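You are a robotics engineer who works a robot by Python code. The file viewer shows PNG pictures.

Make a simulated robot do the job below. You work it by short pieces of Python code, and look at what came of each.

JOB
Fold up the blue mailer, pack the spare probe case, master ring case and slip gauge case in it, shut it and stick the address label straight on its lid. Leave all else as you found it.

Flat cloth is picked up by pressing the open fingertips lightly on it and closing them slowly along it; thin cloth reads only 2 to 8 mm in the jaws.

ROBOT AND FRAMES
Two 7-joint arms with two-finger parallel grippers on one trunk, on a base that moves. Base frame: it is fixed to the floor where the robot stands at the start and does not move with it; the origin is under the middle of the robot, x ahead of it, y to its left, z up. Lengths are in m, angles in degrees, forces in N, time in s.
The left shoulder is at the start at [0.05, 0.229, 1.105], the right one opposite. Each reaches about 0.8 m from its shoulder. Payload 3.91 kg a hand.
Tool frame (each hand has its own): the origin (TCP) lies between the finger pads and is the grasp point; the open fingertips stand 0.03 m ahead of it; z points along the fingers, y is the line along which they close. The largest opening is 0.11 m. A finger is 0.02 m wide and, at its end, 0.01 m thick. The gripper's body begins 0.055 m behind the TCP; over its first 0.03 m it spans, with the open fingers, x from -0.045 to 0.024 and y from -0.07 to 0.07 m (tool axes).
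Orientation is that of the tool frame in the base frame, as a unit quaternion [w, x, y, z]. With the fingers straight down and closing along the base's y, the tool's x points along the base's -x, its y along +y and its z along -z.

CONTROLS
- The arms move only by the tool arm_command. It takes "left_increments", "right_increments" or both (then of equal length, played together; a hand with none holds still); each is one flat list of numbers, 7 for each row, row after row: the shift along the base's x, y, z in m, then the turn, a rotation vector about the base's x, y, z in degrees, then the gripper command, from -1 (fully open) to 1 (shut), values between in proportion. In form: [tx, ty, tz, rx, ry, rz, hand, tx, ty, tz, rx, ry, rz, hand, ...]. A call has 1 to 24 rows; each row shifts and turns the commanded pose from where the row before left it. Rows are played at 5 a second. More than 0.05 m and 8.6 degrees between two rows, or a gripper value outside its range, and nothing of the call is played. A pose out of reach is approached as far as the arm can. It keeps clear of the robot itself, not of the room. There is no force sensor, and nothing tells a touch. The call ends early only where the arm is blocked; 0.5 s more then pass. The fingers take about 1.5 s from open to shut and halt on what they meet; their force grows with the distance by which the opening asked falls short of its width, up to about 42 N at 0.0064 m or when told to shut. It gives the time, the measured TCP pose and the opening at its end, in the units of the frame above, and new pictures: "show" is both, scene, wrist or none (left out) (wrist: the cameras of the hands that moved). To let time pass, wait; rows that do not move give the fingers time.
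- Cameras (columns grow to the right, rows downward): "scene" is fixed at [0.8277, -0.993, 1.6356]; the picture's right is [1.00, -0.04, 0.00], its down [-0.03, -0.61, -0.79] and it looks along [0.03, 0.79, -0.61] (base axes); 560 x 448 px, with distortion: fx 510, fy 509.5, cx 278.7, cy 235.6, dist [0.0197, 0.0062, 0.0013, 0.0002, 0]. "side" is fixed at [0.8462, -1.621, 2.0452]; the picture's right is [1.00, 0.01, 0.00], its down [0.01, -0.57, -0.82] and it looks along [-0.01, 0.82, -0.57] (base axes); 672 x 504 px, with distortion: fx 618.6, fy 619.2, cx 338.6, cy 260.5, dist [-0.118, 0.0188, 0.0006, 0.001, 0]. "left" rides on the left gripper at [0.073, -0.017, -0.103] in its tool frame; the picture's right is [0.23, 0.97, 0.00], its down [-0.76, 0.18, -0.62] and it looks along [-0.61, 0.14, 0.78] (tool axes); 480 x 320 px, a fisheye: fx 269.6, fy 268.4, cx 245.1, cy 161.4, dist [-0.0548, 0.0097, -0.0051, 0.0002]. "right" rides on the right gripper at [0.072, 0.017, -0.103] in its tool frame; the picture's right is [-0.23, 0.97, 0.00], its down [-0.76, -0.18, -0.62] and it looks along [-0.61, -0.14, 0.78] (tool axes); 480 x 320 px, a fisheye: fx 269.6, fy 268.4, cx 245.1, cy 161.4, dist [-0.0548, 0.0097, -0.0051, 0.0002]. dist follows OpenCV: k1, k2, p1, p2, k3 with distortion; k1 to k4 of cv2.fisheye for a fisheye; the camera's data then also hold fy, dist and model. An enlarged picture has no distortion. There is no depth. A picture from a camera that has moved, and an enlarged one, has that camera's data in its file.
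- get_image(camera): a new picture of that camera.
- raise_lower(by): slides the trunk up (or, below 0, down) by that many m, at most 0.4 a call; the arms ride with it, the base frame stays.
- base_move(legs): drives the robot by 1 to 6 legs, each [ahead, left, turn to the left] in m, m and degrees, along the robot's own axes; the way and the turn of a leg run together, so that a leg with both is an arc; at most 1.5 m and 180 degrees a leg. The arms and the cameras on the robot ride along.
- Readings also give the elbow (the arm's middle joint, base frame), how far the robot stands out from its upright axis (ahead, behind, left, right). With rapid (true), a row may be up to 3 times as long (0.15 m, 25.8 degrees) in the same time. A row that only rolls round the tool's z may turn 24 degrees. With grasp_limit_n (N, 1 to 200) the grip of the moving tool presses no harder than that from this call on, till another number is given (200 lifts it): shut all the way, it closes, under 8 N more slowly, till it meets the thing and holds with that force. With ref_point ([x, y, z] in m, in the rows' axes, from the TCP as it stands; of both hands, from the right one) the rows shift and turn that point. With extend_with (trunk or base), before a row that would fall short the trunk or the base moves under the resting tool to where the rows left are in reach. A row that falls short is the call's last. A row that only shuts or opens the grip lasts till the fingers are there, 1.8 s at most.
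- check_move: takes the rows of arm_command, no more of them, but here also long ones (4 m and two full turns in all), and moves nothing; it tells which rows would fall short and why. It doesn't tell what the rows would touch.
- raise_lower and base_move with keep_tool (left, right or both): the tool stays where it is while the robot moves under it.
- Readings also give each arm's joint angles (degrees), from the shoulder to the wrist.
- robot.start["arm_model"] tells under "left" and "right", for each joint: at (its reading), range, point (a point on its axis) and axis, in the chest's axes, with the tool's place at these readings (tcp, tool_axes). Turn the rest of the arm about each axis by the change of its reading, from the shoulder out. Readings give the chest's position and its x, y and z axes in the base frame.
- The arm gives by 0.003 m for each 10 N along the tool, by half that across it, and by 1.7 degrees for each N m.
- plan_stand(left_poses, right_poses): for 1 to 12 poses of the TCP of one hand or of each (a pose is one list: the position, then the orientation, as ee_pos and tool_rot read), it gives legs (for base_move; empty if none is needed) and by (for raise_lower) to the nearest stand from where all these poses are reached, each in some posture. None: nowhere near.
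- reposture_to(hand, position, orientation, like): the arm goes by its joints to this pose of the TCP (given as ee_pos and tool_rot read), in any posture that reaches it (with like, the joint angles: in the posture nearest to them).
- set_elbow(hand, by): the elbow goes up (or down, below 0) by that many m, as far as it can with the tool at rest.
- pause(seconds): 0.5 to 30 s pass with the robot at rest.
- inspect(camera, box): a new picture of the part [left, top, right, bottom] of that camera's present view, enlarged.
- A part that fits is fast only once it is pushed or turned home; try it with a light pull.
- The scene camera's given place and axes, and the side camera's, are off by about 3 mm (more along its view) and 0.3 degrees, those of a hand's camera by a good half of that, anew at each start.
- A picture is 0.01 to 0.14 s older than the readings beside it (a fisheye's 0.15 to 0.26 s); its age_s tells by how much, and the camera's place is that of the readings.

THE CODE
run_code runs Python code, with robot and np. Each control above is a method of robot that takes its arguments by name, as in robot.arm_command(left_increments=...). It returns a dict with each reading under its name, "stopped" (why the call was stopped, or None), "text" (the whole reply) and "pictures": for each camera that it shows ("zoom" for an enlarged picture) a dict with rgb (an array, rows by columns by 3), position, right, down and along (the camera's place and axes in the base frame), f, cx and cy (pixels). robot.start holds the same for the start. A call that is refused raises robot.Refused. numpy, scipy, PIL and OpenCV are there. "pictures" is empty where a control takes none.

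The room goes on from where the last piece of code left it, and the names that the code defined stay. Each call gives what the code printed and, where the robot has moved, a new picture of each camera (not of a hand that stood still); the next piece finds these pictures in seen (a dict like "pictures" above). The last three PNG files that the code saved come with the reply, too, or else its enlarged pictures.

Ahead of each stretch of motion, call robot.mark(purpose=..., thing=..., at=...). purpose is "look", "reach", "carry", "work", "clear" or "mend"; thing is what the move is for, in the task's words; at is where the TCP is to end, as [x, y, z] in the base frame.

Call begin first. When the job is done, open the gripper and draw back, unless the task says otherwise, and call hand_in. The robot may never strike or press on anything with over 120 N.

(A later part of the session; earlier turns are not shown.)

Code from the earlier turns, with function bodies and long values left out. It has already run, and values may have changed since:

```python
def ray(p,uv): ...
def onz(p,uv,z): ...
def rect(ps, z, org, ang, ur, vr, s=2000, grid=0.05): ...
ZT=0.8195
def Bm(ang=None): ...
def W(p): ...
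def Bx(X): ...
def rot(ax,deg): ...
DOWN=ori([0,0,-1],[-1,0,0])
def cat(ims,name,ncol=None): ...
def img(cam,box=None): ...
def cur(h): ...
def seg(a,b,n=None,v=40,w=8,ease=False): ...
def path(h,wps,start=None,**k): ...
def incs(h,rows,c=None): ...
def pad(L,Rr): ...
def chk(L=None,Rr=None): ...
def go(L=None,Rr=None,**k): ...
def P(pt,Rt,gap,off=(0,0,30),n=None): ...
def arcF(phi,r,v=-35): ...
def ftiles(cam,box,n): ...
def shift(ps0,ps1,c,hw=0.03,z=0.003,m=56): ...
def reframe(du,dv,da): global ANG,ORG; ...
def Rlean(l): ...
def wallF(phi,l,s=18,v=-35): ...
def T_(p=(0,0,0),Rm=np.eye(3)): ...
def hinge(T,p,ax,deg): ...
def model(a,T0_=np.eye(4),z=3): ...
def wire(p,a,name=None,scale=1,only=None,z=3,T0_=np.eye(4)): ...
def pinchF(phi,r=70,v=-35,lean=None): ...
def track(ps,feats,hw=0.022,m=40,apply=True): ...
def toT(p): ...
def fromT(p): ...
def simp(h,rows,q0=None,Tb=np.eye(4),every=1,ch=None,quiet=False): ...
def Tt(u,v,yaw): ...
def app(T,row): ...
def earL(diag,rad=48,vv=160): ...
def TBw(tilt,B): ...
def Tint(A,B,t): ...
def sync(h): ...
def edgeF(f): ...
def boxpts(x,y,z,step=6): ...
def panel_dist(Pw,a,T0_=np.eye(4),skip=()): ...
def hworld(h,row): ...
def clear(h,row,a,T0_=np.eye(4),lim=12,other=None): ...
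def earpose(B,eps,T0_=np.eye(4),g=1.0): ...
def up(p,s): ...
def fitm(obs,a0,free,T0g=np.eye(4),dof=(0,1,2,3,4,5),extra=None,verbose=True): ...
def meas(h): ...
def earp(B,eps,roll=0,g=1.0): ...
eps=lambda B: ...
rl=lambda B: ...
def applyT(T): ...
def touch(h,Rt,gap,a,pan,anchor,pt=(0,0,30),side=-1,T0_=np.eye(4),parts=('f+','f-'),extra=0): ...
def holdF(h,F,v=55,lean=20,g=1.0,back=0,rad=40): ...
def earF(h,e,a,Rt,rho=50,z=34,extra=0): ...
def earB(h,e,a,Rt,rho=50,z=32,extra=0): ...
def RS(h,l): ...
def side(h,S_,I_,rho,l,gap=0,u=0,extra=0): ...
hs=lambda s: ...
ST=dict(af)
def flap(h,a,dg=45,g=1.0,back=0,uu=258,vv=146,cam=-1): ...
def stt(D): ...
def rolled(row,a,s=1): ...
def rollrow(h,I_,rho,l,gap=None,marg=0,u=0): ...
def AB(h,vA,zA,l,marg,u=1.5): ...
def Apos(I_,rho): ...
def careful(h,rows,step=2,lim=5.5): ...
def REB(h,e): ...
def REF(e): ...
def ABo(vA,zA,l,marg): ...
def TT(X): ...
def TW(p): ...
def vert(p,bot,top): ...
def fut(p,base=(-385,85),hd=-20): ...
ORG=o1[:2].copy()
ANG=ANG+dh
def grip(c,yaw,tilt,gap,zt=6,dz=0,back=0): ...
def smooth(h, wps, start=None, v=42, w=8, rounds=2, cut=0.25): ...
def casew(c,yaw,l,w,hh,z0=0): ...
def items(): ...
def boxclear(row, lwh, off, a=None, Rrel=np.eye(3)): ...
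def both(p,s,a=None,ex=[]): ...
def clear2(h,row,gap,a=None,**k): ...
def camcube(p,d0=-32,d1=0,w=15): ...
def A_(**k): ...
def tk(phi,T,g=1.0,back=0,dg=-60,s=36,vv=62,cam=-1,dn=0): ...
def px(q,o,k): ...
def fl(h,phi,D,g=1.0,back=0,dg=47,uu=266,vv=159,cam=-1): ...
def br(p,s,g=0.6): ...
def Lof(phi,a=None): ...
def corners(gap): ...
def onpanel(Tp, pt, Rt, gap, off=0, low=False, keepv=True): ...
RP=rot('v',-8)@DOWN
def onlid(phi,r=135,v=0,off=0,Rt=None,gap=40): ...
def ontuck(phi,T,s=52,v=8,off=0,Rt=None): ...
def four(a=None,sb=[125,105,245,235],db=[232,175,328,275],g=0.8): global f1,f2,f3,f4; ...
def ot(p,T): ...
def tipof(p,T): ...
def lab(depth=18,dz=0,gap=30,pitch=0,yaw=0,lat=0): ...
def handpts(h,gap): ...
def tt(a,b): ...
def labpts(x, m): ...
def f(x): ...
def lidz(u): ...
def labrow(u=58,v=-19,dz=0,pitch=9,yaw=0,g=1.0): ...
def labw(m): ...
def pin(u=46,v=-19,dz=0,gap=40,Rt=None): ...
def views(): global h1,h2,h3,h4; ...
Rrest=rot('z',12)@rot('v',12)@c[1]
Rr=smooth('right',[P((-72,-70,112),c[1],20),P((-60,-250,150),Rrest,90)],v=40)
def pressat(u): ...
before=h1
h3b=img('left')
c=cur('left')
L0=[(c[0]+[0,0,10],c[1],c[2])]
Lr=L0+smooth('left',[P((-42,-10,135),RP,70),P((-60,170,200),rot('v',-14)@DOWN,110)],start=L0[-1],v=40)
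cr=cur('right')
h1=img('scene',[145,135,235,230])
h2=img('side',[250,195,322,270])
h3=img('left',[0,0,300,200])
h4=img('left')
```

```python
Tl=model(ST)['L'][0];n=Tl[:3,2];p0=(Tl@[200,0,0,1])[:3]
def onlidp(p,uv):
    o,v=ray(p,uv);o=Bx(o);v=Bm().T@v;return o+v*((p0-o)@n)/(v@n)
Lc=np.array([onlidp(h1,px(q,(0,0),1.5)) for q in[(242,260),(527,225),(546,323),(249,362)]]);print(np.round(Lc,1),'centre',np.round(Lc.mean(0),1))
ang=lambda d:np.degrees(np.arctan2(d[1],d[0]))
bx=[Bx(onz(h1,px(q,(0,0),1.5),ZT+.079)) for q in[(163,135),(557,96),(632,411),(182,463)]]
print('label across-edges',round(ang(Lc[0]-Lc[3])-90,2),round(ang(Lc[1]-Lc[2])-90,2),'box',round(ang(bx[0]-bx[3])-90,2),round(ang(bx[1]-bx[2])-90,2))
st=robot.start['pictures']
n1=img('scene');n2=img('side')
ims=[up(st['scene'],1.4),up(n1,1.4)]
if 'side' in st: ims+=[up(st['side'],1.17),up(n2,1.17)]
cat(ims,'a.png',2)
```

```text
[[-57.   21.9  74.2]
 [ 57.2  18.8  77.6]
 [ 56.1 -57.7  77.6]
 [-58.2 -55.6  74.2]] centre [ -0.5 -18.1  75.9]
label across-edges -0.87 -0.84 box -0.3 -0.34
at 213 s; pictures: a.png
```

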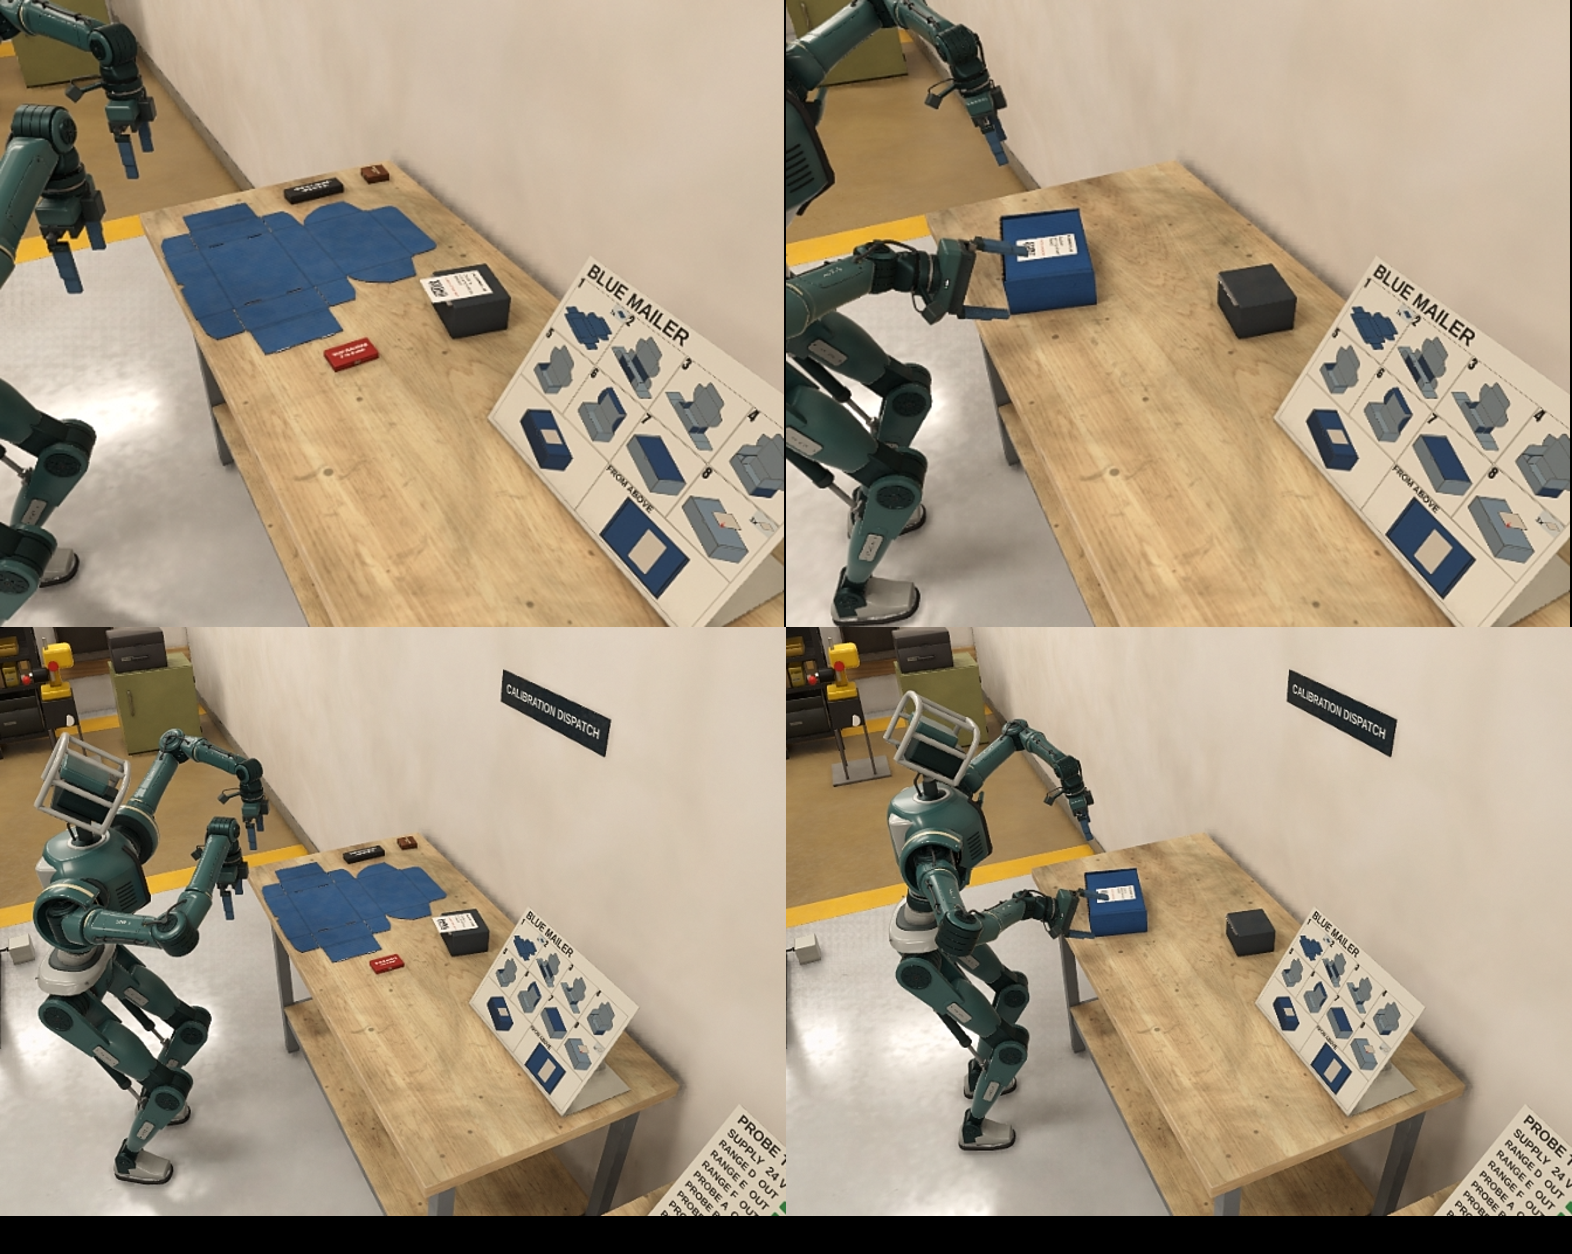

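Request:
hand_in()

```text
Handed in.
```

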